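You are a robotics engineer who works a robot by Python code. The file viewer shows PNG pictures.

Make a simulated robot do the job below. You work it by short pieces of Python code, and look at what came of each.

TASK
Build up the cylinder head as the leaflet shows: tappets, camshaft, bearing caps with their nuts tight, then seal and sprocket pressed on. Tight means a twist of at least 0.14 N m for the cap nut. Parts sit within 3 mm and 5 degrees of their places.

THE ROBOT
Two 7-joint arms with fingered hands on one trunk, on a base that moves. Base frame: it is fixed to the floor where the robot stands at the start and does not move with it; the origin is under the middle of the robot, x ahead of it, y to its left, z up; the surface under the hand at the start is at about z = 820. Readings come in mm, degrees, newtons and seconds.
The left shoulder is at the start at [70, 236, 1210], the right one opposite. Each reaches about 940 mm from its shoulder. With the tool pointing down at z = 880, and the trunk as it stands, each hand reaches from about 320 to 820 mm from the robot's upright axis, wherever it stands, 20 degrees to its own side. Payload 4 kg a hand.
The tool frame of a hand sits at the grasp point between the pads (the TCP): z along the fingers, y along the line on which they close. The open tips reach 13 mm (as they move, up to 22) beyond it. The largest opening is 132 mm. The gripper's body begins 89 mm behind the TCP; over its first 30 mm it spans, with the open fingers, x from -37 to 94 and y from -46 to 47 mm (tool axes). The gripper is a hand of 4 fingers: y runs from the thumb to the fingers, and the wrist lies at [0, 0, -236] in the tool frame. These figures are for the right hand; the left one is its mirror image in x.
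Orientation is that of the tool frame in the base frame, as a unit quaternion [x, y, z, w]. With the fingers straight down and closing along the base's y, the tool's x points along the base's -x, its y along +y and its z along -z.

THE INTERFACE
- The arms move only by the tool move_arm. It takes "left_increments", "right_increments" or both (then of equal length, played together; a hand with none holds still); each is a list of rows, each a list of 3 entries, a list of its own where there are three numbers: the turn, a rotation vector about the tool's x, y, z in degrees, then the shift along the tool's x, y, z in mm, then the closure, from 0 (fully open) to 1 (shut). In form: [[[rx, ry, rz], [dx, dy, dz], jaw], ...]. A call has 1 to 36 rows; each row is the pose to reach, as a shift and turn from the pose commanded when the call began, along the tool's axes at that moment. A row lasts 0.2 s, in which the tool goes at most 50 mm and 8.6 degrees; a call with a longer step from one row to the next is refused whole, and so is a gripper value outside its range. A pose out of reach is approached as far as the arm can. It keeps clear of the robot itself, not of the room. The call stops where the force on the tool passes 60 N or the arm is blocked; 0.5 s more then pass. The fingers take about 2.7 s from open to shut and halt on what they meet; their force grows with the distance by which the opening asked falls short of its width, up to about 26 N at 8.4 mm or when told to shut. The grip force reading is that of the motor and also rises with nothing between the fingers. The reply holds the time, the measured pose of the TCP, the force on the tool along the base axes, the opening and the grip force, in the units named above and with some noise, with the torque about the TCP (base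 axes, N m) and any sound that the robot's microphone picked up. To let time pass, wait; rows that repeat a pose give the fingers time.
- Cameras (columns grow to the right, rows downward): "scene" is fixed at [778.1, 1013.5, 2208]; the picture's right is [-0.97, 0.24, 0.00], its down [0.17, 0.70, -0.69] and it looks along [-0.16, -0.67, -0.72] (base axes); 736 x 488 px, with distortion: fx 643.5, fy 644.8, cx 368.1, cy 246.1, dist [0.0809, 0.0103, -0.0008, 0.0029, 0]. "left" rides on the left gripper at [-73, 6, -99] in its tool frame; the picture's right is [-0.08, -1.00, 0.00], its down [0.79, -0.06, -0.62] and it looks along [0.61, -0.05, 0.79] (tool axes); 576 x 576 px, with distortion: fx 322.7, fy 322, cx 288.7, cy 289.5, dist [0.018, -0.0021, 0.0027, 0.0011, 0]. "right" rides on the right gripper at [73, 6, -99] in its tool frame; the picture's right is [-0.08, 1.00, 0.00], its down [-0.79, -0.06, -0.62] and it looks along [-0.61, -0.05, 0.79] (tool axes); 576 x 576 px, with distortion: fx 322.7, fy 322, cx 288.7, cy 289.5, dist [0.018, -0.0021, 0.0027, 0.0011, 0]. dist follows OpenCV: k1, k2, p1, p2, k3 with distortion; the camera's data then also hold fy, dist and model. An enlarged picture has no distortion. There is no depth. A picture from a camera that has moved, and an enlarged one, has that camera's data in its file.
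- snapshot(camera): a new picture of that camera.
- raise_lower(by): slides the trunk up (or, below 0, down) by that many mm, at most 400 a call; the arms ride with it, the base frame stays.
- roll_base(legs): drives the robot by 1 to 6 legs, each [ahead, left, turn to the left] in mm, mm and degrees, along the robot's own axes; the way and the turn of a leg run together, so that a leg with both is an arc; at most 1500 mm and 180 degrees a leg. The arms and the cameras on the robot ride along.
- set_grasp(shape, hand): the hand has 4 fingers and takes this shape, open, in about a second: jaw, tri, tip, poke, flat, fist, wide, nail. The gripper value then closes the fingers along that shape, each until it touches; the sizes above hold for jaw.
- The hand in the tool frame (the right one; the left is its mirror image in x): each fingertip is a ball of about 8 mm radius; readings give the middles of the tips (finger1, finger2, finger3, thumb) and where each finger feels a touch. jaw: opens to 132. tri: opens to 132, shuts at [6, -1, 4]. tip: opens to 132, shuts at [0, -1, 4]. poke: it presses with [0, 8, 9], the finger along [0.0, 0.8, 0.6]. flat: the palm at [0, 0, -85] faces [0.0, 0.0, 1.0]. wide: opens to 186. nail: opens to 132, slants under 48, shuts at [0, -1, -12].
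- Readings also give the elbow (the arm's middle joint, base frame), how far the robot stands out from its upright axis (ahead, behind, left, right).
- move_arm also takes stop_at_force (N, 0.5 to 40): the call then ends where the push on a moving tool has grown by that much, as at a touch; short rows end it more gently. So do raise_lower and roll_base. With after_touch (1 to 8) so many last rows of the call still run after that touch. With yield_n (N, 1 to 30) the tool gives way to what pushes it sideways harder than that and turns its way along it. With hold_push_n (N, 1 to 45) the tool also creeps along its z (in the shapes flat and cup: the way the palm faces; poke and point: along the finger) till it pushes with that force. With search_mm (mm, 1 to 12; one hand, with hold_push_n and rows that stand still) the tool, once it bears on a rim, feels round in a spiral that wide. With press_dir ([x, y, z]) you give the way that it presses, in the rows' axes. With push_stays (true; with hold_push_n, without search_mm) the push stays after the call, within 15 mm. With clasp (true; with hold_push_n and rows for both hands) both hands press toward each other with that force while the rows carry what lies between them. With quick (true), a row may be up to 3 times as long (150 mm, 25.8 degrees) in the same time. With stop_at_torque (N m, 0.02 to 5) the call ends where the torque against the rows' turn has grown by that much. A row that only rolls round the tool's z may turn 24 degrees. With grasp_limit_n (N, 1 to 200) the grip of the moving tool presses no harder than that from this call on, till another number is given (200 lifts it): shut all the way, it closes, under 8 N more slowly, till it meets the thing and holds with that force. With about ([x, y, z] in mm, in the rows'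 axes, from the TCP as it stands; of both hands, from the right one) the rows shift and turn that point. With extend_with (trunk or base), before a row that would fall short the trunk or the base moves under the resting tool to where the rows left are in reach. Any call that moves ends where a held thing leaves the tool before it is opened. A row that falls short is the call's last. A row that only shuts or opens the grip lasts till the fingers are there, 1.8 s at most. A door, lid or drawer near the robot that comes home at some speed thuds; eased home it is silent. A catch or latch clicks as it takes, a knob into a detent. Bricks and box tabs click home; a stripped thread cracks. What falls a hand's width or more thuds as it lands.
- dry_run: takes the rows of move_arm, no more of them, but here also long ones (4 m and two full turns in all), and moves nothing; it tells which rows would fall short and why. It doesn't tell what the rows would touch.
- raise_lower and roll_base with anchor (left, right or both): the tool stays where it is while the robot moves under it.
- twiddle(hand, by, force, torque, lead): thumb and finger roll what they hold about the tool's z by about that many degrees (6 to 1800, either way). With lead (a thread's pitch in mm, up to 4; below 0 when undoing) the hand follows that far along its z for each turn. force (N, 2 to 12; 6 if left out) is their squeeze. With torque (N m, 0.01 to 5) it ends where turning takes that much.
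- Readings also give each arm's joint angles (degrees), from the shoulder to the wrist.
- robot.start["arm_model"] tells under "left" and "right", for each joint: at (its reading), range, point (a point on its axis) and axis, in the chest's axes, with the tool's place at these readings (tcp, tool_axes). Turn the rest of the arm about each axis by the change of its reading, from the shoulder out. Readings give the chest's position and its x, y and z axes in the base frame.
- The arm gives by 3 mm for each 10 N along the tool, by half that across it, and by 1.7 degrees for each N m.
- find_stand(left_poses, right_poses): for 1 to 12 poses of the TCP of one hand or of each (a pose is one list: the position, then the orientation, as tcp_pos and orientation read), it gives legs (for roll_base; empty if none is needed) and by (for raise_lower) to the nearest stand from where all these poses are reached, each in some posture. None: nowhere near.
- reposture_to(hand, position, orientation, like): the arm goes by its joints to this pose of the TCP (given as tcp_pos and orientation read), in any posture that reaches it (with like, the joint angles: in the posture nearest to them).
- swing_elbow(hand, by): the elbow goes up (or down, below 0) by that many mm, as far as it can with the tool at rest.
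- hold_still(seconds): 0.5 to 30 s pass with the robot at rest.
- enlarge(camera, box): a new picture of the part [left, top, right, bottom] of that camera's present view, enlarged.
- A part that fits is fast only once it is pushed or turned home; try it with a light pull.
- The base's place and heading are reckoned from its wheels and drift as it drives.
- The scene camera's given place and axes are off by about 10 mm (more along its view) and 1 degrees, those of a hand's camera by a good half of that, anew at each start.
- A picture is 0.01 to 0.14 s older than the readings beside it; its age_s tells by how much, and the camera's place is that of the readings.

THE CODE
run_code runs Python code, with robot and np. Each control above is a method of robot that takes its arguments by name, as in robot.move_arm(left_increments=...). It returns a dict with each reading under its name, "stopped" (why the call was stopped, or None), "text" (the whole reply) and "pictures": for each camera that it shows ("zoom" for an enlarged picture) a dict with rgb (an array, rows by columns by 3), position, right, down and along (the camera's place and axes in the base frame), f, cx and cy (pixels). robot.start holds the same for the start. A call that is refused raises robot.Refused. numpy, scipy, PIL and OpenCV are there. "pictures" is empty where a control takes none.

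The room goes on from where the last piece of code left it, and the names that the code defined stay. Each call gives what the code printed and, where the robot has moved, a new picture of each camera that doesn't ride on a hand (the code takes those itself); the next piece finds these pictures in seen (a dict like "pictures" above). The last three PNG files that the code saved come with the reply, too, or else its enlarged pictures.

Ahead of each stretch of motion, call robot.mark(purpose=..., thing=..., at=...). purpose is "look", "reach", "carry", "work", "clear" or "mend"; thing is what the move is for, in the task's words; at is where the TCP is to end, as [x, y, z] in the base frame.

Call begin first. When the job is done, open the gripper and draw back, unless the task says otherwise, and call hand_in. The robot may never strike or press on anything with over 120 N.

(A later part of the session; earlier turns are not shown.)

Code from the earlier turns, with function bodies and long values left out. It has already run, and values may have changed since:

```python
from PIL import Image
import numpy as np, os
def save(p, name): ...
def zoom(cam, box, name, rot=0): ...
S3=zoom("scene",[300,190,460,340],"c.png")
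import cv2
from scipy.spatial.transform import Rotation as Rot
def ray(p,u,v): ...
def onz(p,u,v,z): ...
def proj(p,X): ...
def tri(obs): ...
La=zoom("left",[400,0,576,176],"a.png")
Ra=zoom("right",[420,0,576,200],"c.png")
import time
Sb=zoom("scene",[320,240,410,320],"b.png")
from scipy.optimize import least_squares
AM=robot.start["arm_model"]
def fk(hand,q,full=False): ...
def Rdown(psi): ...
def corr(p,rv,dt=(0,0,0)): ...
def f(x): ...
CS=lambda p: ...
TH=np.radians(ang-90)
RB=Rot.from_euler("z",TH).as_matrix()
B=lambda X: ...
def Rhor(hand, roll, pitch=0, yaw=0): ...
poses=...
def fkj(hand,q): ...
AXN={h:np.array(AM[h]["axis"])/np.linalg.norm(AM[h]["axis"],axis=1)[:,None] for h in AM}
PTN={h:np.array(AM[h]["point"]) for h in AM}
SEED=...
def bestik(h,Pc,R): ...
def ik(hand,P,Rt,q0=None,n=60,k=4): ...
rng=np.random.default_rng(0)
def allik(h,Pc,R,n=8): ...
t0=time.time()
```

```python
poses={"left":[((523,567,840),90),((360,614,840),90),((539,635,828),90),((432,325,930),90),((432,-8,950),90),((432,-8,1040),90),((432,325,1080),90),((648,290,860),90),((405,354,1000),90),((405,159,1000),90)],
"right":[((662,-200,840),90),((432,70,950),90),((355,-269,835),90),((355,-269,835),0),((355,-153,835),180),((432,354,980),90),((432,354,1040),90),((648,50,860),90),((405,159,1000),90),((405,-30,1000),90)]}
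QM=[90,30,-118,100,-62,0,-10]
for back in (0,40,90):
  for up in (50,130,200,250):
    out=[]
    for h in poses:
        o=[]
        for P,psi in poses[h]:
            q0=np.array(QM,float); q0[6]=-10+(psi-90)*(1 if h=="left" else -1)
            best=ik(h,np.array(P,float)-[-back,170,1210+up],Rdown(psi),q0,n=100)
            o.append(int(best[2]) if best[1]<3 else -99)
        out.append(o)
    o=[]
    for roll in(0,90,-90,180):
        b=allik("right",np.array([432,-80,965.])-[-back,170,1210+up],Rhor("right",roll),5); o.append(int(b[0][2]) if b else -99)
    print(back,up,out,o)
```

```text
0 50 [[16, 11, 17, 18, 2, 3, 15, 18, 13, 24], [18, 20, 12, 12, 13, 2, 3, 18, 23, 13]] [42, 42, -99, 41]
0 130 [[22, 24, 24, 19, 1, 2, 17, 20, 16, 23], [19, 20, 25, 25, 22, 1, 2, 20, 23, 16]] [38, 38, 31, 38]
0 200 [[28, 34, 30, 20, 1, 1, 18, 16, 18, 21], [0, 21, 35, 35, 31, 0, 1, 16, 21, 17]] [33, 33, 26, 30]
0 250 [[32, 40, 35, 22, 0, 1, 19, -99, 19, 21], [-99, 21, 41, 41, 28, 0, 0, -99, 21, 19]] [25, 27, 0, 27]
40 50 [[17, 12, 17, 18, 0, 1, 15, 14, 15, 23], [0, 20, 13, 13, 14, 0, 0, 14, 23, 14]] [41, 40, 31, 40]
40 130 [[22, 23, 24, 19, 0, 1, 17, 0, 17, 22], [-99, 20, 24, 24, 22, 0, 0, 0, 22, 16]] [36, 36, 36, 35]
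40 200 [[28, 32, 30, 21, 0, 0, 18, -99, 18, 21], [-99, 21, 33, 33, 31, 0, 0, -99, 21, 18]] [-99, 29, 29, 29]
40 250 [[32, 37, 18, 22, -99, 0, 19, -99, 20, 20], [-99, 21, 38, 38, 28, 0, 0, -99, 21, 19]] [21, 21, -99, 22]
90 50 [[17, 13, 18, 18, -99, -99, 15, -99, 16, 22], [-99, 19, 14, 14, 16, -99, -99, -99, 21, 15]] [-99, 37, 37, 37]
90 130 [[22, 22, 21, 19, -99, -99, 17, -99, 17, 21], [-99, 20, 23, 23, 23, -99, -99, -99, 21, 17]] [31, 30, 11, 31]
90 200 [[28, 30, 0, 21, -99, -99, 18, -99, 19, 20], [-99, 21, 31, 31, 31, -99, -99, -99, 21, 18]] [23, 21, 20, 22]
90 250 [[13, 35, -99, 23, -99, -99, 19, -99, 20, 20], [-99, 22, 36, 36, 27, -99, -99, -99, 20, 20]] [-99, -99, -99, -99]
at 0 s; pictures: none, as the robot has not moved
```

```python
for x in (370,400,432):
  for up in (60,150):
    for y in (-120,-160,-190,-220):
        b=allik("left",np.array([x,y,960-1210-up]),Rdown(90),5)
        b2=ik("left",np.array([x,y,960-1210-up]),Rdown(90),[100,-10,-118,80,-62,0,-60],n=120)
        print(x,up,y,(b[0][0].round(0),int(b[0][2])) if b else None,b2[0].round(0),round(b2[1],1))
```

```text
370 60 -120 (array([ 113.,  -11., -111.,  102.,  -61.,   17.,   23.]), 11) [ 114.  -11. -111.  102.  -60.   18.   23.] 0.0
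370 60 -160 (array([ 112.,  -17., -109.,   94.,  -63.,   19.,   22.]), 6) [ 113.  -17. -111.   94.  -61.   20.   23.] 0.0
370 60 -190 (array([ 110.,  -21., -108.,   87.,  -65.,   20.,   19.]), 1) [ 113.  -22. -111.   88.  -61.   22.   21.] 0.0
370 60 -220 None [ 95. -23. -94.  76. -84.   6.   9.] 6.8
370 150 -120 (array([  97.,  -12., -113.,   96.,  -65.,    5.,   17.]), 10) [  98.  -12. -114.   96.  -63.    6.   18.] 0.0
370 150 -160 (array([  96.,  -18., -112.,   87.,  -66.,    7.,   16.]), 4) [  97.  -18. -113.   88.  -65.    8.   16.] 0.0
370 150 -190 (array([  94.,  -23., -111.,   80.,  -68.,    8.,   13.]), 0) [  95.  -23. -112.   80.  -67.    9.   14.] 0.0
370 150 -220 None [ 79. -23. -96.  70. -84.  -8.   3.] 8.6
400 60 -120 (array([ 110.,  -10., -110.,   96.,  -64.,   18.,   17.]), 13) [ 113.  -11. -113.   97.  -60.   19.   18.] 0.0
400 60 -160 (array([ 110.,  -16., -110.,   88.,  -65.,   20.,   16.]), 6) [ 112.  -17. -112.   89.  -61.   22.   17.] 0.0
400 60 -190 (array([ 110.,  -22., -110.,   82.,  -65.,   22.,   15.]), 1) [ 112.  -22. -112.   82.  -62.   24.   16.] 0.0
400 60 -220 None [ 95. -23. -95.  70. -84.   7.   4.] 7.6
400 150 -120 (array([  96.,  -11., -113.,   90.,  -66.,    6.,   12.]), 11) [  98.  -12. -115.   91.  -64.    7.   13.] 0.0
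400 150 -160 (array([  94.,  -17., -111.,   82.,  -68.,    7.,    9.]), 5) [  97.  -18. -114.   82.  -65.   10.   11.] 0.0
400 150 -190 (array([  95.,  -23., -113.,   75.,  -67.,   11.,    9.]), 0) [  95.  -23. -113.   75.  -66.   11.    9.] 0.0
400 150 -220 None [ 79. -23. -95.  64. -84.  -9.  -3.] 9.7
432 60 -120 (array([ 111.,  -11., -114.,   91.,  -62.,   21.,   12.]), 12) [ 112.  -11. -114.   91.  -61.   21.   13.] 0.0
432 60 -160 (array([ 111.,  -17., -113.,   83.,  -63.,   23.,   12.]), 5) [ 111.  -17. -114.   83.  -62.   24.   12.] 0.0
432 60 -190 (array([ 108.,  -22., -111.,   75.,  -67.,   23.,    8.]), 1) [ 111.  -23. -114.   76.  -63.   26.   11.] 0.0
432 60 -220 None [ 95. -23. -95.  64. -84.   7.  -2.] 10.6
432 150 -120 (array([  95.,  -11., -113.,   84.,  -66.,    8.,    6.]), 11) [  97.  -12. -115.   85.  -64.   10.    7.] 0.0
432 150 -160 (array([  96.,  -18., -115.,   76.,  -65.,   12.,    6.]), 4) [  96.  -18. -115.   76.  -65.   12.    6.] 0.0
432 150 -190 (array([  93.,  -23., -112.,   67.,  -69.,   11.,    2.]), 0) [  93.  -23. -112.   67.  -69.   11.    2.] 0.0
432 150 -220 None [ 79. -23. -93.  58. -84. -10. -10.] 13.2
at 0 s; pictures: none, as the robot has not moved
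```

```python
def vert(p,X,u,v):
    o,d=ray(p,u,v); t=((X[:2]-o[:2])@d[:2])/(d[:2]@d[:2]); return o+t*d
c=CS(Sb)
b=onz(c,106,402,826); t=vert(c,b,103,296); print(B(b),B(t))
for zd in (900,910,925):
    b=onz(c,330,388,zd); t=vert(c,b,329,305); s=onz(c,318,283,t[2]); s2=vert(c,s,318,236); print(zd,B(b),B(t),B(s),B(s2))
    print("  holes scene",B(onz(CS(S3),391,289,zd)),B(onz(CS(S3),445,218,zd)),B(onz(CS(S3),330,165,zd)),B(onz(CS(S3),273,233,zd)))
    print("  holes hands",B(onz(La,140,238,zd)),B(onz(La,248,483,zd)),B(onz(Ra,424,242,zd)),B(onz(Ra,530,429,zd)))
print(B(onz(c,383,438,900)),B(onz(CS(S3),328,448,826)))
```

```text
[501.3 384.6 826. ] [499.4 383.  899.7]
900 [388.  373.8 900. ] [387.9 373.7 955.2] [398.2 366.1 955.2] [397.9 365.9 985.2]
  holes scene [369.2 262.6 900. ] [371.1 169.8 900. ] [487.5 168.4 900. ] [485.9 262.  900. ]
  holes hands [367.4 276.8 900. ] [366.7 177.8 900. ] [471.1 205.9 900. ] [471.6 303.5 900. ]
910 [383.7 380.4 910. ] [383.5 380.3 964.7] [393.8 372.8 964.7] [393.4 372.6 994.5]
  holes scene [365.  270.1 910. ] [366.9 178.  910. ] [482.4 176.6 910. ] [480.8 269.5 910. ]
  holes hands [364.9 279.9 910. ] [364.2 183.2 910. ] [474.5 200.5 910. ] [475.  295.7 910. ]
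925 [377.1 390.4 925. ] [376.9 390.3 979.1] [387.1 382.9 979.1] [ 386.7  382.6 1008.6]
  holes scene [358.6 281.4 925. ] [360.5 190.3 925. ] [474.7 189.  925. ] [473.1 280.7 925. ]
  holes hands [361.2 284.5 925. ] [360.4 191.3 925. ] [479.5 192.5 925. ] [480.  284.1 925. ]
[354.7 384.5 900. ] [356.4 381.1 826. ]
at 0 s; pictures: none, as the robot has not moved
```

```python
tgt=RB@np.array([-5,200,0.]); x0,y0,h0=robot.start["robot x, y, heading"]
th=TH-np.radians(h0); d=Rot.from_euler("z",-h0,degrees=True).apply(tgt-[x0,y0,0])[:2]
V=np.array([[np.sin(th),-(1-np.cos(th))],[1-np.cos(th),np.sin(th)]])/th
a,l=np.linalg.solve(V,d); print(tgt,a,l,np.degrees(th))
robot.mark(purpose="reach",thing="tappets and cylinder head (stand square to the bench)",at=[float(v) for v in RB@np.array([396,292,1310.])])
r=robot.roll_base(legs=[[float(a),float(l),float(np.degrees(th))]]); print(r["text"])
r=robot.raise_lower(by=90); print(r["text"])
LAST=r
L1=robot.snapshot(camera="left")["pictures"]["left"]; save(L1,"l.png")
R1=robot.snapshot(camera="right")["pictures"]["right"]; save(R1,"r.png")
```

```text
[140.  142.9   0. ] 75.95830640393604 193.92892259180968 -46.14745555163081
time: 2.6
left_tcp_pos: [489.4, -76.1, 1221.8]
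left_orientation: [0.385, 0.923, 0.0, 0.0]
left_contact_force: [0.1, 0.0, -0.3]
left_ft_torque: [0.02, 0.0, 0.0]
left_finger_gap: 131.7
left_grip_force: 0.1
left_shape: jaw
left_fingertips: [[-23.0, 73.5, 4.9], [-0.2, 74.2, 3.8], [23.2, 74.5, 4.3], [-0.5, -76.0, 4.7]]
left_joint angles: [151.1, 23.0, -106.7, 107.6, -83.8, 55.6, -101.0]
left_elbow: [553.4, 219.5, 1497.3]
right_tcp_pos: [167.9, -519.2, 1203.7]
right_orientation: [0.385, 0.923, 0.002, 0.001]
right_contact_force: [0.3, 1.1, 0.4]
right_ft_torque: [0.0, -0.01, 0.02]
right_finger_gap: 132.1
right_grip_force: 0.1
right_shape: jaw
right_fingertips: [[23.1, 73.8, 5.0], [0.0, 74.2, 4.9], [-22.9, 74.1, 5.4], [-0.5, -75.6, 4.3]]
right_joint angles: [-17.6, 146.5, 16.3, 84.3, -83.8, 53.6, 15.3]
right_elbow: [-25.1, -282.3, 1481.9]
trunk travel left (down, up): [-689.0, 251.0]
robot x, y, heading: [140.5, 146.7, -45.4]
stands out: [536.0, 288.0, 411.0, 537.0]
chest position: [144.3, 142.0, 1209.4]
chest axes: [[0.7041, -0.7101, -0.0026], [0.7101, 0.7041, 0.0013], [0.001, -0.0028, 1.0]]
time: 4.3
left_tcp_pos: [489.7, -76.5, 1312.5]
left_orientation: [0.385, 0.923, 0.0, 0.0]
left_contact_force: [0.0, -0.1, 0.3]
left_ft_torque: [0.0, -0.01, 0.05]
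left_finger_gap: 131.7
left_grip_force: 0.1
left_shape: jaw
left_fingertips: [[-23.0, 73.5, 4.9], [-0.2, 74.2, 3.8], [23.2, 74.5, 4.3], [-0.5, -76.0, 4.7]]
left_joint angles: [151.2, 22.9, -106.7, 107.2, -84.0, 55.7, -101.4]
left_elbow: [555.2, 219.1, 1585.9]
right_tcp_pos: [167.9, -518.3, 1293.4]
right_orientation: [0.385, 0.923, 0.003, 0.0]
right_contact_force: [0.4, 0.4, 0.2]
right_ft_torque: [0.02, -0.01, 0.04]
right_finger_gap: 132.1
right_grip_force: 0.2
right_shape: jaw
right_fingertips: [[23.1, 73.8, 5.0], [0.0, 74.2, 4.9], [-22.9, 74.1, 5.4], [-0.5, -75.6, 4.3]]
right_joint angles: [-17.5, 146.8, 16.1, 84.0, -83.8, 54.0, 15.0]
right_elbow: [-21.4, -285.3, 1571.3]
trunk travel left (down, up): [-779.0, 161.0]
robot x, y, heading: [140.6, 146.8, -45.4]
stands out: [537.0, 288.0, 410.0, 537.0]
chest position: [145.3, 141.7, 1297.8]
chest axes: [[0.7044, -0.7098, -0.0031], [0.7099, 0.7044, 0.001], [0.0015, -0.0029, 1.0]]
at 4 s; pictures: scene, l.png, r.png
```

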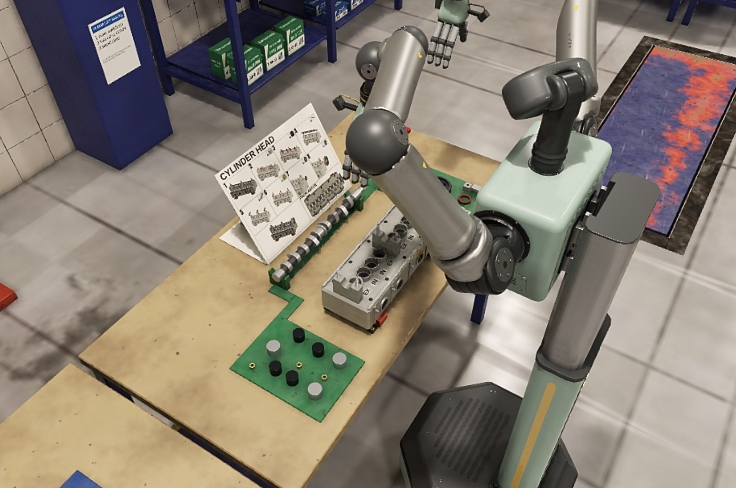

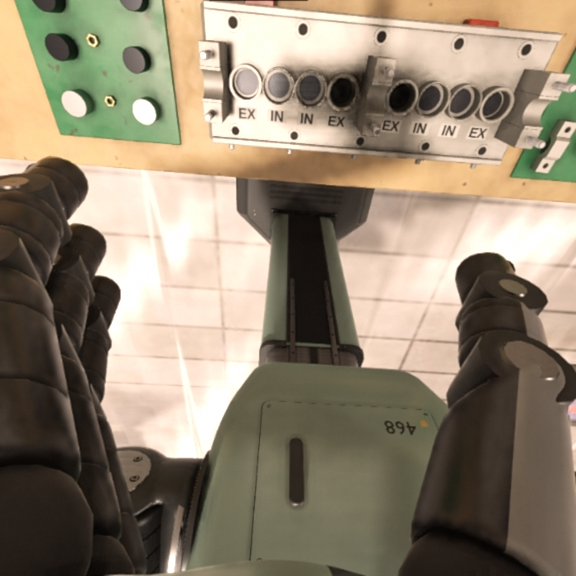

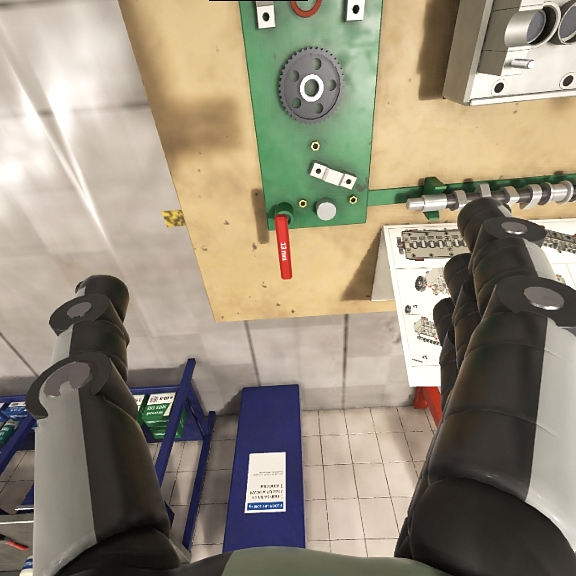

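```python
np.set_printoptions(precision=2, suppress=True, linewidth=160)
PICS={}
def Z(cam,box,key,fn=None):
    z=robot.enlarge(camera=cam,box=[int(round(b)) for b in box])["pictures"]["zoom"]; z=dict(z); z["cam"]=cam; PICS[key]=z
    if fn: save(z,fn)
    return z
def SN(cam,key,fn=None):
    z=dict(robot.snapshot(camera=cam)["pictures"][cam]); z["cam"]=cam; PICS[key]=z
    if fn: save(z,fn)
    return z
for i in range(3):
    z=SN("left","L1"); print(z["position"],np.round(z["along"],4).tolist())
Z("left",[190,0,382,192],"L1a","a.png"); Z("left",[384,0,576,192],"L1b","b.png"); Z("left",[0,0,192,192],"L1c","c.png")
print(robot.snapshot(camera="left").keys())
```

```text
[ 546.7 -124.3 1411.3] [-0.467, 0.404, -0.7866]
[ 546.7 -124.3 1411.3] [-0.467, 0.404, -0.7866]
[ 546.7 -124.3 1411.3] [-0.467, 0.404, -0.7866]
dict_keys(['stopped', 'text', 'taken', 'pictures'])
at 4 s; pictures: a.png, b.png, c.png
```

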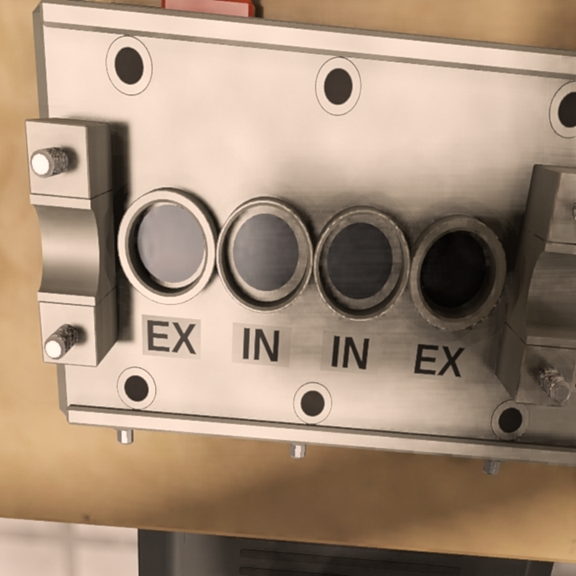

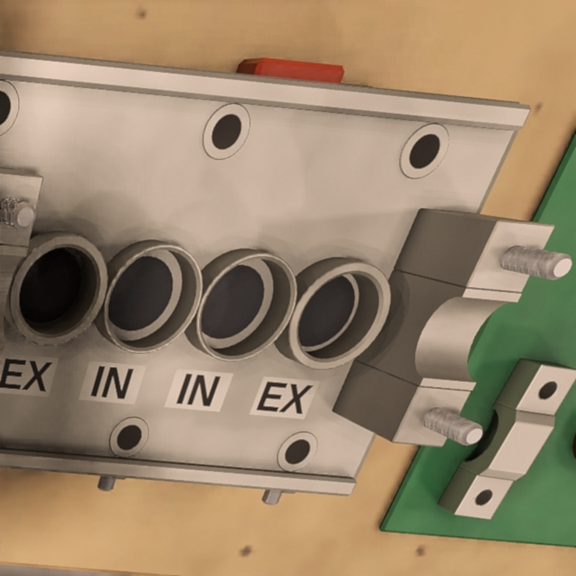

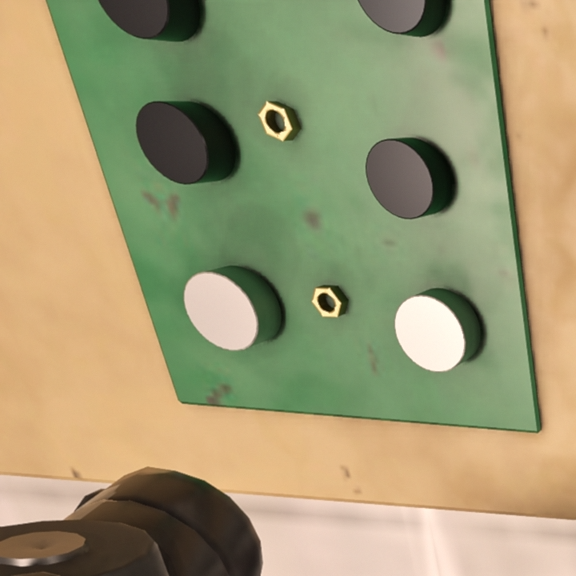

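```python
SN("right","R1")
Z("right",[240,0,384,144],"R1a","a.png"); Z("right",[250,120,394,264],"R1b","b.png"); Z("right",[432,0,576,144],"R1c","c.png");
Z("right",[390,130,576,316],"R1d");
```

```text
at 4 s; pictures: a.png, b.png, c.png
```

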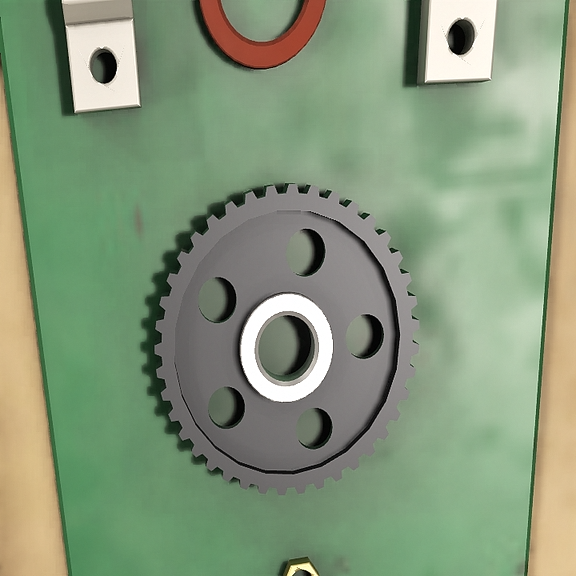

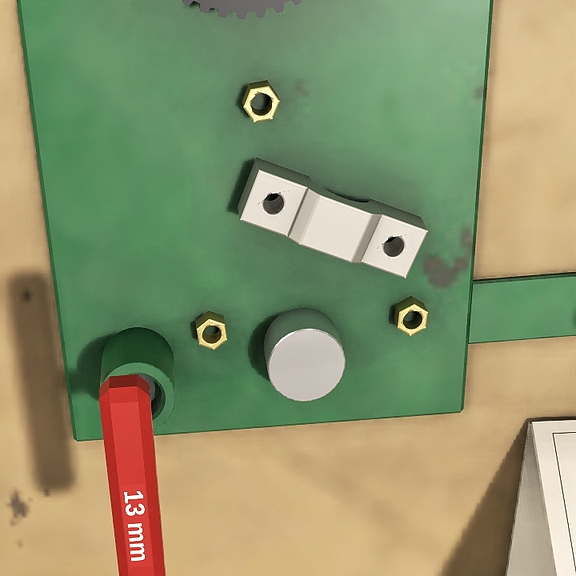

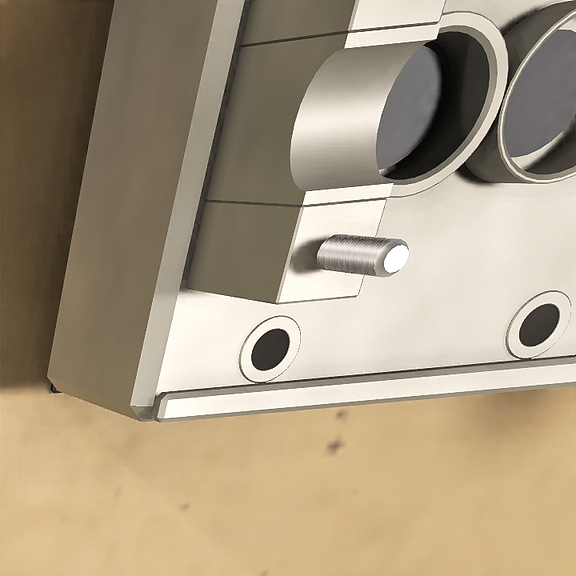

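```python
def gray(p): return cv2.cvtColor(np.asarray(p["rgb"]).astype(np.uint8),cv2.COLOR_RGB2GRAY).astype(np.float32)
def ell_refine(p,u,v,rmax,sign=1,rmin=3,n=72,img=None):
    """radial strongest edge (sign=+1: dark inside) -> ellipse"""
    g=cv2.GaussianBlur(gray(p) if img is None else img,(0,0),1.0)
    for it in range(2):
        pts=[]
        rs=np.arange(rmin,rmax,0.25)
        for a in np.linspace(0,2*np.pi,n,endpoint=False):
            xs=(u+rs*np.cos(a)).astype(np.float32); ys=(v+rs*np.sin(a)).astype(np.float32)
            ok=(xs>1)&(ys>1)&(xs<g.shape[1]-2)&(ys<g.shape[0]-2)
            if not ok.all(): continue
            pr=cv2.remap(g,xs[None],ys[None],cv2.INTER_LINEAR)[0]; d=sign*np.gradient(pr); d=np.convolve(d,np.ones(5)/5,"same")
            k=np.argmax(d); pts.append((xs[k],ys[k]))
        pts=np.array(pts,np.float32); keep=np.ones(len(pts),bool)
        for j in range(4):
            (cx,cy),(A,Bb),an=cv2.fitEllipse(pts[keep]); c,s=np.cos(np.radians(an)),np.sin(np.radians(an))
            q=(pts-[cx,cy])@np.array([[c,-s],[s,c]]); e=(np.hypot(q[:,0]/(A/2),q[:,1]/(Bb/2))-1)*(A+Bb)/4
            keep=np.abs(e)<max(0.7,2*np.median(np.abs(e)))
        u,v=cx,cy
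    return u,v,pts[keep]
CAL={"left":np.zeros(6),"right":np.zeros(6)}
def C(key,cal=None):
    p=PICS[key] if isinstance(key,str) else key
    x=(cal or CAL)[p["cam"]]; q=corr(p,x[:3],x[3:])
    for k in("position","right","down","along"): q[k]=RB.T@q[k]
    return q
OBS=[]
def addhole(key,name,u,v,r=27):
    a,b,pts=ell_refine(PICS[key],u,v,r); OBS.append((key,name,a,b)); print(key,name,round(a,1),round(b,1),len(pts),onz(C(key),a,b,925))
for n,u,v in[("F0",129,65),("F1",338,86),("N0",136,387),("N1",312,403),("N2",510,419)]: addhole("L1a",n,u,v,24)
for n,u,v in[("F3",226,131),("F4",424,151),("N3",129,437),("N4",297,451)]: addhole("L1b",n,u,v,24)
for n,u,v in[("F4",270,350),("F3",539,324)]: addhole("R1c",n,u,v,30)
OBS+=[("L1a","SLf",41,162),("L1a","SLn",54,348),("L1b","SRf",563,265),("L1b","SRn",474,434),("L1b","SMf",24,215),("R1c","SRf",396,258)]
OBS+=[("L1c","n2",276,120),("L1c","n3",326,302),("L1b","cc_f",548,390),("L1b","cc_n",483,497),("R1a","cc_f",460,36),("R1a","cb_f",103,66),("R1b","nc",260,103),("R1b","na",212,333),("R1b","nb",412,318),("R1b","ca_r",273,203),("R1b","ca_l",394,246)]
def pt(name,cal=None): return tri([(C(k,cal),u,v) for k,n,u,v in OBS if n==name])
for n in("F3","F4","SRf","cc_f"): print(n,pt(n))
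for n,(u,v) in dict(s2=(431,333),s3=(221,310),b2=(399,178),b4=(171,142)).items(): print(n,onz(C("L1c"),u,v,850))
print(onz(C("L1c"),276,120,835),onz(C("L1c"),326,302,835))
print("s4",onz(C("R1b"),306,365,850))
```

```text
L1a F0 128.6 65.3 72 [476.32 372.35 925.  ]
L1a F1 337.7 86.1 72 [477.31 291.03 925.  ]
L1a N0 136.0 388.0 72 [361.59 370.94 925.  ]
L1a N1 312.1 402.9 72 [362.51 289.65 925.  ]
L1a N2 509.9 419.8 72 [363.53 196.69 925.  ]
L1b F3 226.1 131.3 72 [479.58 104.89 925.  ]
L1b F4 424.2 150.9 72 [480.6  23.1 925. ]
L1b N3 128.8 437.0 72 [364.54 103.56 925.  ]
L1b N4 297.1 451.3 72 [365.44  21.81 925.  ]
R1c F4 270.0 349.2 72 [481.7   19.56 925.  ]
R1c F3 538.8 324.7 72 [480.61  99.28 925.  ]
F3 (array([480.48, 102.79, 920.16]), array([0.8, 0.8]))
F4 (array([481.39,  21.24, 921.99]), array([0.73, 0.73]))
SRf (array([ 452.43,    1.67, 1003.46]), array([0.55, 0.55]))
cc_f (array([ 391.19, -146.27,  841.97]), array([1.49, 1.49]))
s2 [358.93 519.51 850.  ]
s3 [359.97 623.43 850.  ]
b2 [423.67 522.56 850.  ]
b4 [428.16 624.86 850.  ]
[440.   581.36 835.  ] [365.61 576.68 835.  ]
s4 [ 664.02 -182.14  850.  ]
at 4 s; pictures: none, as the robot has not moved
```

```python
from scipy.spatial.transform import Slerp
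from scipy.ndimage import gaussian_filter1d
ST=dict(LAST); JAW={"left":0.,"right":0.}
def upd(r):
    for k,v in r.items():
        if k not in("pictures","text"): ST[k]=v
    return r
def pose(h):
    return RB.T@np.array(ST[h+"_tcp_pos"],float), RB.T@Rot.from_quat(ST[h+"_orientation"]).as_matrix()
def psi_of(R): return np.degrees(np.arctan2(-R[0,1],R[1,1]))
def show(h,r=None):
    P,R=pose(h); F=RB.T@np.array(ST[h+"_contact_force"]); T=RB.T@np.array(ST[h+"_ft_torque"])
    print(h,"t",ST["time"],"P",P,"psi %.1f"%psi_of(R),"z",np.round(R[:,2],3).tolist(),"F",F,"T",T,"gap",ST[h+"_finger_gap"],"grip",ST[h+"_grip_force"],"stopped:",ST.get("stopped"))
    print("   tips",ST[h+"_fingertips"],"q",ST[h+"_joint angles"])
    if r is not None:
        known=("time","left_","right_","trunk travel","robot x","stands out","chest ")
        for ln in r["text"].split("\n"):
            if not ln.startswith(known) or ("touch" in ln and ln.startswith(h)): print("   >",ln)
def mark(purpose,thing,P): robot.mark(purpose=purpose,thing=thing,at=[round(float(v),1) for v in RB@np.array(P,float)])
def dense(P0,R0,j0,wps,rnd=20):
    """wps: (P,R,jaw). returns dense path with rounded corners"""
    Ps=[np.array(P0,float)];Rs=[R0];js=[j0]
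    for P,R,j in wps:
        Ps.append(np.array(P,float) if P is not None else Ps[-1]); Rs.append(R if R is not None else Rs[-1]); js.append(j if j is not None else js[-1])
    s=[0]
    for i in range(1,len(Ps)):
        a=np.degrees(Rot.from_matrix(Rs[i]@Rs[i-1].T).magnitude())
        s.append(s[-1]+max(np.linalg.norm(Ps[i]-Ps[i-1]),a*45/7.8,1e-3))
    s=np.array(s); N=max(int(s[-1]),20)+1; ss=np.linspace(0,s[-1],N)
    X=np.stack([np.interp(ss,s,np.array(Ps)[:,k]) for k in range(3)],1)
    Q=Slerp(s,Rot.from_matrix(Rs))(ss).as_quat()
    for i in range(1,N):
        if Q[i]@Q[i-1]<0: Q[i]*=-1
    Y=np.c_[X,Q]
    if rnd>0 and len(wps)>1:
        m=N-1; Yp=np.r_[2*Y[0]-Y[m:0:-1],Y,2*Y[-1]-Y[-2::-1]]
        Y=gaussian_filter1d(Yp,rnd/2*(N-1)/s[-1],axis=0,mode="nearest")[m:m+N]
        Y[0]=np.r_[X[0],Q[0]];Y[-1]=np.r_[X[-1],Q[-1]]
    return ss,Y,np.interp(ss,s,js)
def timing(L,v,n=None,v0=0.35,v1=0.25):
    def prof(n):
        k=np.arange(n)+.5; w=np.minimum(1,np.minimum(v0+k*0.3-.15,v1+(n-k)*0.25-.125)); return w
    if n is None:
        n=1
        while prof(n).sum()*v<L and n<36: n+=1
    w=prof(n); return np.cumsum(w)/w.sum()*L
def rows_for(h,wps,v=42,n=None,rnd=20,start=None):
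    P0,R0=start or pose(h); ss,Y,J=dense(P0,R0,JAW[h],wps,rnd)
    rows=[]
    for t in timing(ss[-1],v,n):
        y=np.array([np.interp(t,ss,Y[:,k]) for k in range(7)])
        R=Rot.from_quat(y[3:]).as_matrix()
        rows.append([np.degrees(Rot.from_matrix(R0.T@R).as_rotvec()).tolist(),(R0.T@(y[:3]-P0)).tolist(),float(np.clip(np.interp(t,ss,J),0,1))])
    return rows
def play(rows,**kw):
    r=robot.move_arm(**{h+"_increments":rw for h,rw in rows.items()},**kw); upd(r)
    for h in rows: JAW[h]=rows[h][-1][2]
    return r
def go(h,wps,v=42,rnd=20,quiet=False,**kw):
    r=play({h:rows_for(h,wps,v,rnd=rnd)},**kw)
    if not quiet or r["stopped"]: show(h,r)
    return r
def go2(wl,wr,v=42,rnd=20,**kw):
    n=max(len(rows_for("left",wl,v,rnd=rnd)),len(rows_for("right",wr,v,rnd=rnd)))
    r=play({"left":rows_for("left",wl,v,n,rnd),"right":rows_for("right",wr,v,n,rnd)},**kw); show("left"); show("right",r); return r
rows=rows_for("left",[((359,520,1000),Rdown(90.7),0.5)])
print(len(rows)); print(robot.dry_run(left_increments=rows)["text"])
mark("reach","silver tappet",(359,520,850))
r=upd(robot.set_grasp(shape="tip",hand="left")); show("left",r)
r=go("left",[((359,520,1000),Rdown(90.7),0.5)])
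SN("left","L2","l.png");
```

```text
15
every row is in reach
left fingertips at the last pose, as now bent (base frame): [[587.0, 177.0, 996.0], [571.0, 160.0, 996.0], [554.0, 144.0, 996.0], [676.0, 54.0, 997.0]]
left t 5.2 P [ 395.36  298.13 1313.  ] psi 0.6 z [0.0, 0.0, -1.0] F [0.27 0.99 0.2 ] T [ 0.01  0.02 -0.02] gap 131.8 grip 0.1 stopped: None
   tips [[-23.1, 102.2, -11.6], [-0.2, 74.2, 3.8], [23.8, 101.8, -10.4], [-0.5, -76.0, 4.7]] q [151.3, 22.9, -106.7, 107.2, -84.1, 55.8, -101.4]
left t 9.3 P [ 357.83  521.75 1001.3 ] psi 90.5 z [0.003, -0.003, -1.0] F [0.55 0.86 0.4 ] T [-0.01  0.01 -0.02] gap 65.5 grip 0.0 stopped: None
   tips [[-23.1, 97.1, -7.7], [0.2, 41.6, 5.0], [22.7, 103.0, -11.7], [0.2, -42.9, 3.2]] q [131.4, 64.7, -136.3, 137.0, -72.5, 5.4, -23.8]
   > left joints allow a turn about the tool's z of: [150.0, -190.0]
at 9 s; pictures: scene, l.png
```

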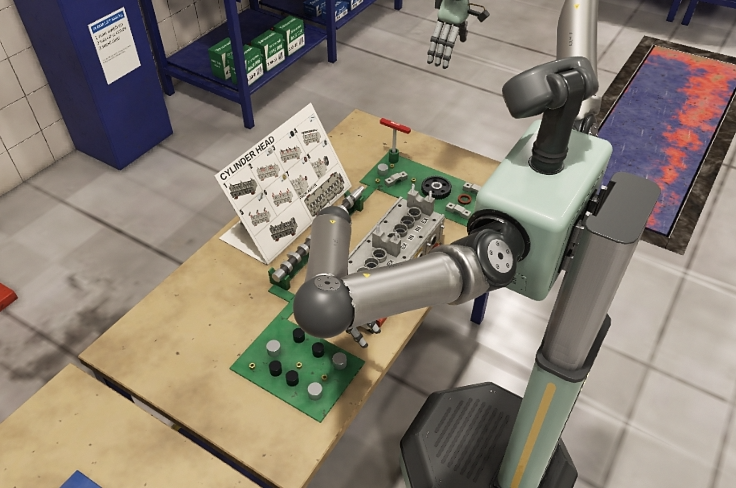

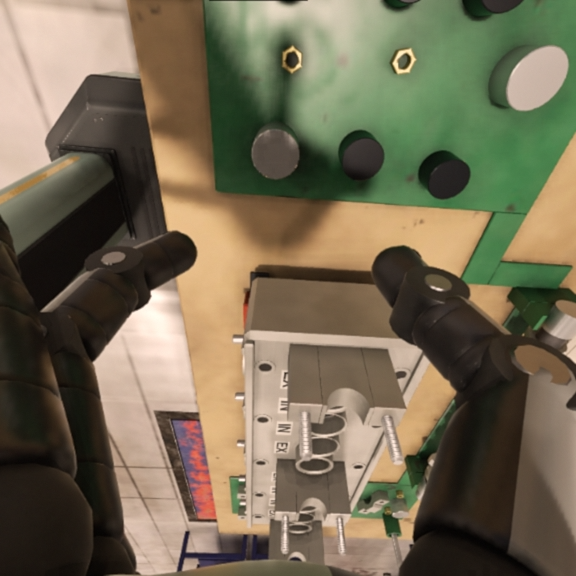

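```python
Z("left",[235,25,435,225],"L2a","a.png"); Z("left",[240,340,420,520],"L2b","b.png"); Z("left",[410,30,576,206],"L2c","c.png")
Z("left",[120,205,216,301],"L2f"); Z("left",[355,225,451,321],"L2t"); TIPS={"L2":(pose("left"),ST["left_fingertips"])}
```

```text
at 9 s; pictures: a.png, b.png, c.png
```

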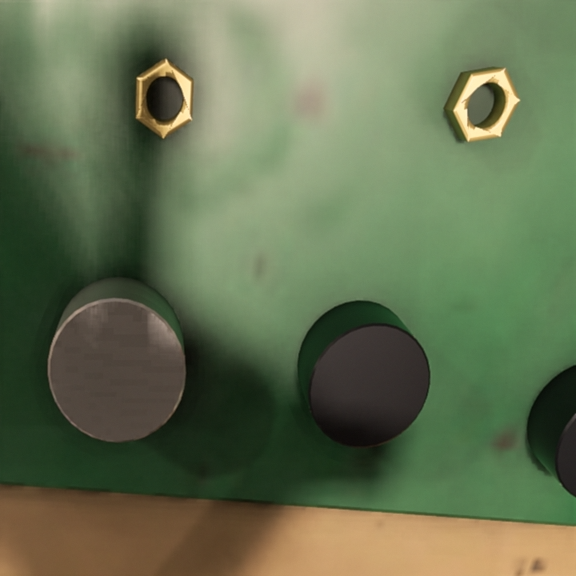

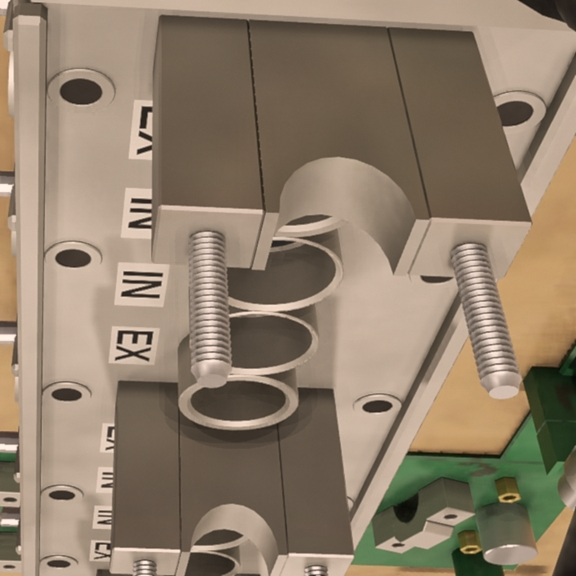

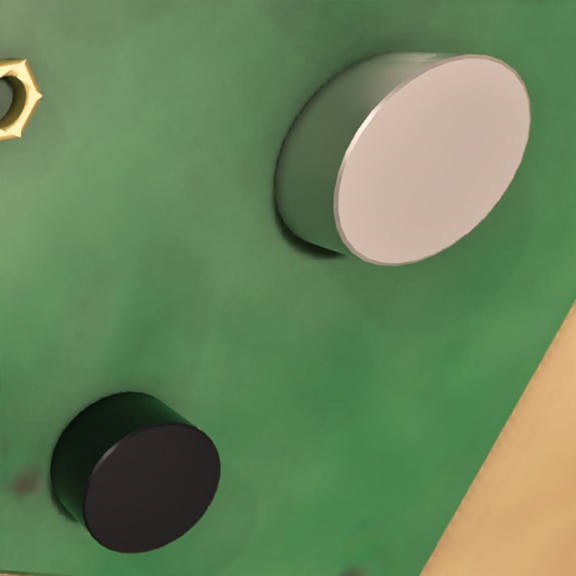

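```python
for n,u,v,r in[("N0",81,91,27),("N1",73,258,23),("N2",67,394,20),("N3",61,495,18),("F2",378,405,20)]: addhole("L2b",n,u,v,r)
OBS+=[("L2b","SLn",209,382),("L2b","SLf",503,393),("L2a","n3",164,99),("L2a","n2",485,105),("L2b","ca_r",450,517),("L2b","ca_l",398,545),("L2b","na",508,497),("L2b","nb",470,549)]
OBS+=[("L1b","F2",-2,105)]; OBS.pop()
def stop_of(key): return key[:2] if not key[2:3].isdigit() else (key[:3] if not key[3:4].isdigit() else key[:4])
def BA(verbose=True,extra=None):
    global PT,DP
    names=sorted({n for k,n,u,v in OBS if len({stop_of(k2) for k2,n2,_,_ in OBS if n2==n})>1})
    ob=[o for o in OBS if o[1] in names]; stops=sorted({stop_of(o[0]) for o in ob})
    X0=np.array([pt(n)[0] for n in names])
    pre=[]
    for k,n,u,v in ob:
        p=PICS[k]; o,d=ray(p,u,v); M=np.array([p["right"],p["down"],p["along"]]).T
        dc=np.linalg.solve(M,d); U,_,Vt=np.linalg.svd(M)
        pre.append((p["cam"],stops.index(stop_of(k)),names.index(n),RB.T@o,RB.T@U@Vt,dc/np.linalg.norm(dc)))
    ns=len(stops)
    def f(x):
        cal={"left":x[:6],"right":x[6:12]}; dp=x[12:12+6*ns].reshape(-1,6); X=x[12+6*ns:].reshape(-1,3); e=[]
        Rc={h:cv2.Rodrigues(cal[h][:3].copy())[0] for h in cal}; Rp=[cv2.Rodrigues(d[:3].copy())[0] for d in dp]
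        for cam,si,ni,o,M,dc in pre:
            w=X[ni]-(o+M@cal[cam][3:]+dp[si,3:]); dist=np.linalg.norm(w); d=Rp[si]@M@Rc[cam]@dc
            e.append(np.cross(w/dist,d)/(0.0006+0.15/dist))
        e=np.concatenate(e); e=e/np.sqrt(np.sqrt(1+e**2/4))
        pr=[x[:3]/.01,x[3:6]/5,x[6:9]/.01,x[9:12]/5,(dp[:,:3]/.0015).ravel(),(dp[:,3:]/.4).ravel()]
        if extra: pr.append(extra(cal,dict(zip(names,X))))
        return np.concatenate([e]+pr)
    s=least_squares(f,np.r_[CAL["left"],CAL["right"],np.zeros(6*ns),X0.ravel()],x_scale="jac")
    x=s.x; CAL["left"],CAL["right"]=x[:6].copy(),x[6:12].copy(); PT=dict(zip(names,x[12+6*ns:].reshape(-1,3))); DP=dict(zip(stops,x[12:12+6*ns].reshape(-1,6)))
    sd=np.sqrt(np.diag(np.linalg.inv(s.jac.T@s.jac)))
    if verbose:
        for i,h in enumerate(("left","right")): print(h,np.degrees(CAL[h][:3]),CAL[h][3:],"sd",np.degrees(sd[6*i:6*i+3]),sd[6*i+3:6*i+6])
        res=np.linalg.norm(s.fun[:3*len(ob)].reshape(-1,3),axis=1); print("rms",np.sqrt((res**2).mean()),[(o[0],o[1],round(r,1)) for o,r in zip(ob,res) if r>2])
        print({k:(np.degrees(v[:3]).round(2).tolist(),v[3:].round(1).tolist()) for k,v in DP.items()})
        for n in names: print(n,PT[n],end="; ")
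        print()
BA()
def overlay(key,pts,fn,circ=()):
    p=C(key); im=np.asarray(PICS[key]["rgb"]).astype(np.uint8).copy()
    for X in pts:
        u,v=proj(p,X)[0]; cv2.drawMarker(im,(int(round(u)),int(round(v))),(255,0,0),cv2.MARKER_CROSS,12,1)
    for c,r,nrm in circ:
        nrm=np.array(nrm,float); nrm/=np.linalg.norm(nrm); a=np.cross(nrm,[.3,.5,.81]); a/=np.linalg.norm(a); b=np.cross(nrm,a); t=np.linspace(0,2*np.pi,60)
        for u,v in proj(p,np.array(c)+r*(np.outer(np.cos(t),a)+np.outer(np.sin(t),b))):
            if abs(u)<2000 and abs(v)<2000: cv2.circle(im,(int(round(u)),int(round(v))),1,(0,255,255),-1)
    Image.fromarray(im).save(fn)
P,R=pose("left"); tips=P+np.array(ST["left_fingertips"])@R.T; cp=C("L2")["position"]
overlay("L2f",[tips[1]],"a.png",[(tips[1],9,tips[1]-cp)]); overlay("L2t",[tips[3]],"b.png",[(tips[3],9,tips[3]-cp)])
```

```text
L2b N0 80.6 91.2 72 [351.1  373.11 925.  ]
L2b N1 72.7 258.0 72 [352.02 290.79 925.  ]
L2b N2 66.3 394.2 72 [353.06 196.88 925.  ]
L2b N3 61.7 494.8 69 [354.15 102.88 925.  ]
L2b F2 376.8 406.0 68 [469.58 196.62 925.  ]
left [-0.04 -0.09 -0.62] [3.17 6.12 2.35] sd [0.26 0.26 0.28] [1.72 3.31 3.49]
right [ 0.3  -0.28 -0.5 ] [-1.68 -3.27 -0.08] sd [0.34 0.43 0.42] [4.79 3.89 4.12]
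rms 3.386244742936631 [('R1b', 'na', np.float64(9.8)), ('L2b', 'ca_r', np.float64(12.0)), ('L2b', 'ca_l', np.float64(9.1)), ('L2b', 'na', np.float64(2.1)), ('L2b', 'nb', np.float64(5.6))]
{'L1': ([0.0, -0.01, -0.01], [-0.0, 0.0, -0.0]), 'L2': ([-0.01, 0.01, 0.02], [0.0, -0.0, 0.0]), 'R1': ([-0.01, 0.01, 0.0], [-0.0, -0.0, -0.0])}
F3 [474.78  99.5  911.46]; F4 [476.15  17.35 914.16]; N0 [355.11 369.98 929.78]; N1 [356.71 289.08 930.02]; N2 [358.52 196.93 930.28]; N3 [360.38 105.01 930.61]; SLf [ 440.34  390.2  1010.47]; SLn [ 383.79  388.97 1010.56]; SRf [447.24  -2.57 997.93]; ca_l [ 600.65 -153.23  859.97]; ca_r [ 592.49 -200.5   826.1 ]; cc_f [ 385.7  -151.98  832.76]; n2 [431.02 582.53 837.77]; n3 [356.96 576.72 839.28]; na [ 686.91 -228.29  801.59]; nb [ 630.57 -144.63  863.34];
at 9 s; pictures: a.png, b.png
```

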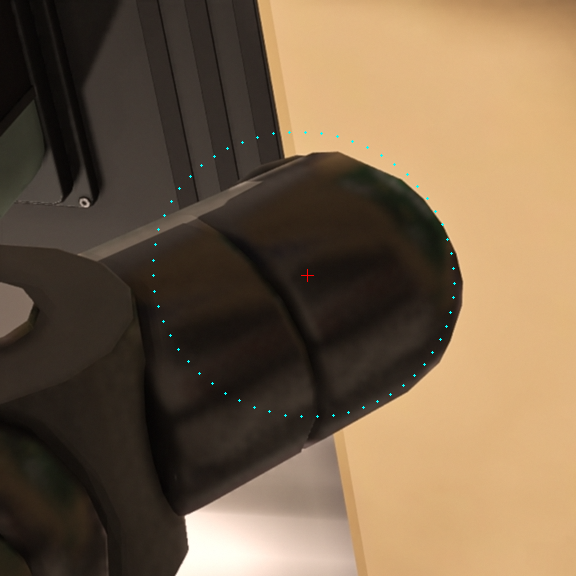

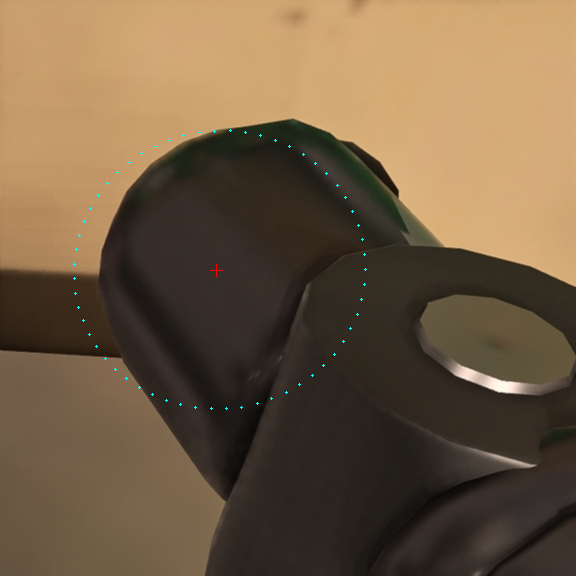

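```python
OBS=[o for o in OBS if not(o[0]=="L2b" and o[1] in("ca_r","ca_l","na","nb"))]
OBS+=[("L2b","ca_l",450,517),("L2b","ca_r",398,545),("L2b","nb",508,497),("L2b","na",470,549)]
def extra(cal,X):
    e=[]
    for grp,s in (([n for n in X if n[0] in "FN" and n[1].isdigit()],.3),([n for n in X if n[0]=="S"],.3),([n for n in X if n in("n1","n2","n3","na","nb","nc")],.5),([n for n in X if n[:3] in("ca_","cb_","cc_")],.5)):
        z=np.array([X[n][2] for n in grp]); e.append((z-z.mean())/s)
    return np.concatenate(e)
BA(extra=extra)
cp=C("L2")["position"]
overlay("L2f",[tips[1]],"a.png",[(tips[1],9,tips[1]-cp)]); overlay("L2t",[tips[3]],"b.png",[(tips[3],9,tips[3]-cp)])
```

```text
left [ 0.1  -0.11 -0.5 ] [3.59 4.23 6.12] sd [0.13 0.24 0.27] [1.68 2.62 3.16]
right [ 0.35  0.35 -0.08] [ 1.14 -0.46 -3.12] sd [0.29 0.35 0.3 ] [3.26 3.67 3.71]
rms 0.19625825248002124 []
{'L1': ([0.01, 0.01, -0.01], [-0.0, 0.0, 0.0]), 'L2': ([0.01, -0.0, 0.01], [0.0, -0.0, -0.0]), 'R1': ([0.01, 0.01, 0.01], [-0.0, 0.0, 0.0])}
F3 [474.4  105.57 924.76]; F4 [475.84  24.86 924.81]; N0 [355.39 369.44 924.79]; N1 [356.81 288.43 924.79]; N2 [358.43 196.05 924.78]; N3 [360.08 103.75 924.78]; SLf [ 440.56  389.55 1005.83]; SLn [ 384.    388.42 1005.84]; SRf [ 447.42    5.27 1005.79]; ca_l [ 610.23 -139.    841.84]; ca_r [ 588.81 -190.87  841.75]; cc_f [ 386.7  -142.4   841.84]; n2 [431.99 582.22 833.01]; n3 [357.72 576.6  833.2 ]; na [ 647.96 -218.36  833.21]; nb [ 646.82 -127.62  833.1 ];
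at 9 s; pictures: a.png, b.png
```

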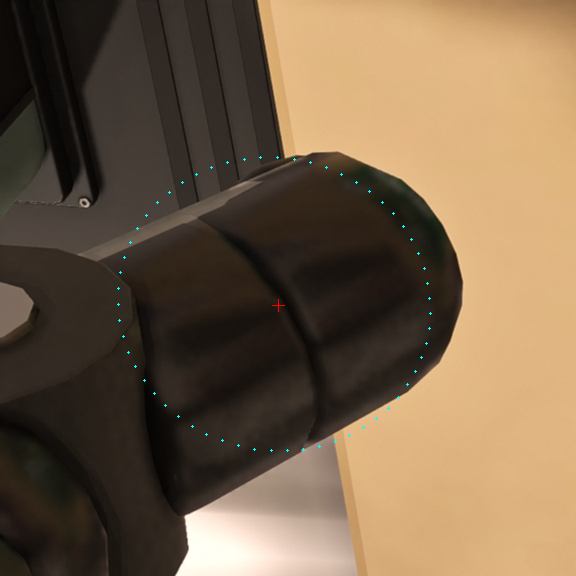

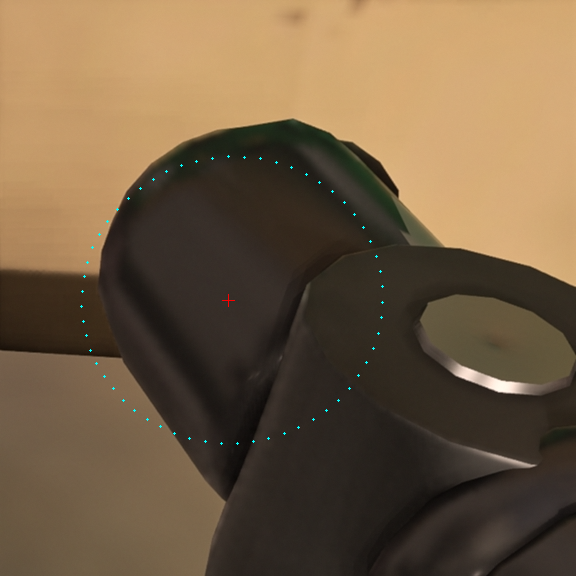

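```python
def basis(nrm):
    nrm=np.array(nrm,float); nrm/=np.linalg.norm(nrm); a=np.array([1.,0,0])-nrm[0]*nrm; a/=np.linalg.norm(a); return nrm,a,np.cross(nrm,a)
def cfit(key,c,r,w=3,nrm=(0,0,1),arc=(0,360),fixr=False,sign=0,n=90,iters=3,ret=False):
    p=C(key); im=cv2.GaussianBlur(np.asarray(PICS[key]["rgb"]).astype(np.float32),(0,0),1.0); im=np.sqrt(im+8)
    nrm,a,b=basis(nrm); c=np.array(c,float); H,W=im.shape[:2]
    for it in range(iters):
        rs=np.arange(r-w,r+w,0.04); E=[]
        for t in np.radians(np.linspace(arc[0],arc[1],n,endpoint=False)):
            d=np.cos(t)*a+np.sin(t)*b; uv=proj(p,c+np.outer(rs,d)).astype(np.float32)
            if uv.min()<1 or uv[:,0].max()>W-2 or uv[:,1].max()>H-2: continue
            pr=cv2.remap(im,uv[None,:,0].copy(),uv[None,:,1].copy(),cv2.INTER_LINEAR)[0]
            g=np.gradient(gaussian_filter1d(pr,2,axis=0),axis=0); g=np.linalg.norm(g,axis=1) if sign==0 else sign*g.sum(1)
            k=np.argmax(g); E.append(rs[k]*np.array([np.cos(t),np.sin(t)]))
        E=np.array(E)
        s=least_squares(lambda x:np.linalg.norm(E-x[:2],axis=1)-(r if fixr else x[2]),[0,0,r],loss="cauchy",f_scale=0.15)
        c=c+s.x[0]*a+s.x[1]*b; r=r if fixr else s.x[2]; w=max(0.8,w*0.55)
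    q=(np.abs(s.fun)<0.25).mean()
    return c,r,q
BA(extra=extra,verbose=False)
for z in (846,849,852):
    print(z,"s2",cfit("L2a",onz(C("L2a"),117,370,z),17.5),cfit("L1c",onz(C("L1c"),431,333,z),17.5))
    print(z,"b2",cfit("L2a",onz(C("L2a"),369,385,z),15.5),cfit("L1c",onz(C("L1c"),399,178,z),15.5))
for z in (940,945):
    print(z,"bore4 outer",cfit("L2b",onz(C("L2b"),239,402,z),20.5,w=1.5),cfit("L1a",onz(C("L1a"),458,273,z),20.5,w=2))
    print(z,"bore8 outer",cfit("R1c",onz(C("R1c"),425,108,z),20.5,w=4,arc=(0,180)),cfit("L1b",onz(C("L1b"),343,312,z),20.5,w=2))
```

```text
846 s2 (array([350.93, 518.57, 846.  ]), np.float64(17.859857461900816), np.float64(0.9222222222222223)) (array([350.39, 520.59, 846.  ]), np.float64(17.407541968016236), np.float64(0.8555555555555555))
846 b2 (array([416.87, 521.01, 846.  ]), np.float64(15.329341323589738), np.float64(0.7444444444444445)) (array([415.45, 523.45, 846.  ]), np.float64(15.406284840561531), np.float64(0.8888888888888888))
849 s2 (array([351.  , 519.41, 849.  ]), np.float64(17.64458108149561), np.float64(0.9222222222222223)) (array([351.01, 519.42, 849.  ]), np.float64(17.313131846189826), np.float64(0.8888888888888888))
849 b2 (array([416.15, 521.81, 849.  ]), np.float64(15.149198491125661), np.float64(0.7777777777777778)) (array([415.72, 522.26, 849.  ]), np.float64(15.315200534470213), np.float64(0.8666666666666667))
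852 s2 (array([351.05, 520.24, 852.  ]), np.float64(17.43065796844739), np.float64(0.9111111111111111)) (array([351.63, 518.25, 852.  ]), np.float64(17.21040232780563), np.float64(0.8555555555555555))
852 b2 (array([415.41, 522.61, 852.  ]), np.float64(14.962363412326473), np.float64(0.7555555555555555)) (array([415.98, 521.07, 852.  ]), np.float64(15.247200042879978), np.float64(0.8666666666666667))
940 bore4 outer (array([415.59, 229.93, 940.  ]), np.float64(20.381473752480993), np.float64(0.6222222222222222)) (array([414.91, 233.86, 940.  ]), np.float64(19.946213478038167), np.float64(0.6777777777777778))
940 bore8 outer (array([418.93,  41.23, 940.  ]), np.float64(19.33010629587711), np.float64(0.9777777777777777)) (array([418.4 ,  38.67, 940.  ]), np.float64(19.791905741953943), np.float64(0.7444444444444445))
945 bore4 outer (array([413.67, 241.35, 945.  ]), np.float64(19.792149456015757), np.float64(0.6)) (array([415.39, 234.61, 945.  ]), np.float64(19.76925994619539), np.float64(0.6555555555555556))
945 bore8 outer (array([418.87,  38.21, 945.  ]), np.float64(19.11524101232908), np.float64(0.9888888888888889)) (array([418.92,  41.5 , 945.  ]), np.float64(19.577733631286407), np.float64(0.7666666666666667))
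at 9 s; pictures: none, as the robot has not moved
```

```python
jw=lambda g:1-g/131.8
RD=Rdown(91.0)
r=go("left",[((351,519.4,900),RD,jw(46)),((351,519.4,848),RD,jw(46))],v=35)
SN("left","L3","l.png"); Z("left",[192,190,384,382],"L3a","a.png");
```

```text
left t 11.2 P [349.35 520.92 846.7 ] psi 91.0 z [-0.006, 0.0, -1.0] F [-0.35 -0.5  -0.3 ] T [ 0.   -0.04 -0.02] gap 45.3 grip 0.1 stopped: None
   tips [[-22.9, 101.4, -12.2], [0.2, 30.7, 4.9], [23.5, 101.7, -9.3], [-0.3, -32.3, 2.4]] q [91.4, 64.7, -122.2, 125.8, -63.8, -16.9, -32.7]
   > left joints allow a turn about the tool's z of: [140.0, -200.0]
at 11 s; pictures: scene, l.png, a.png
```

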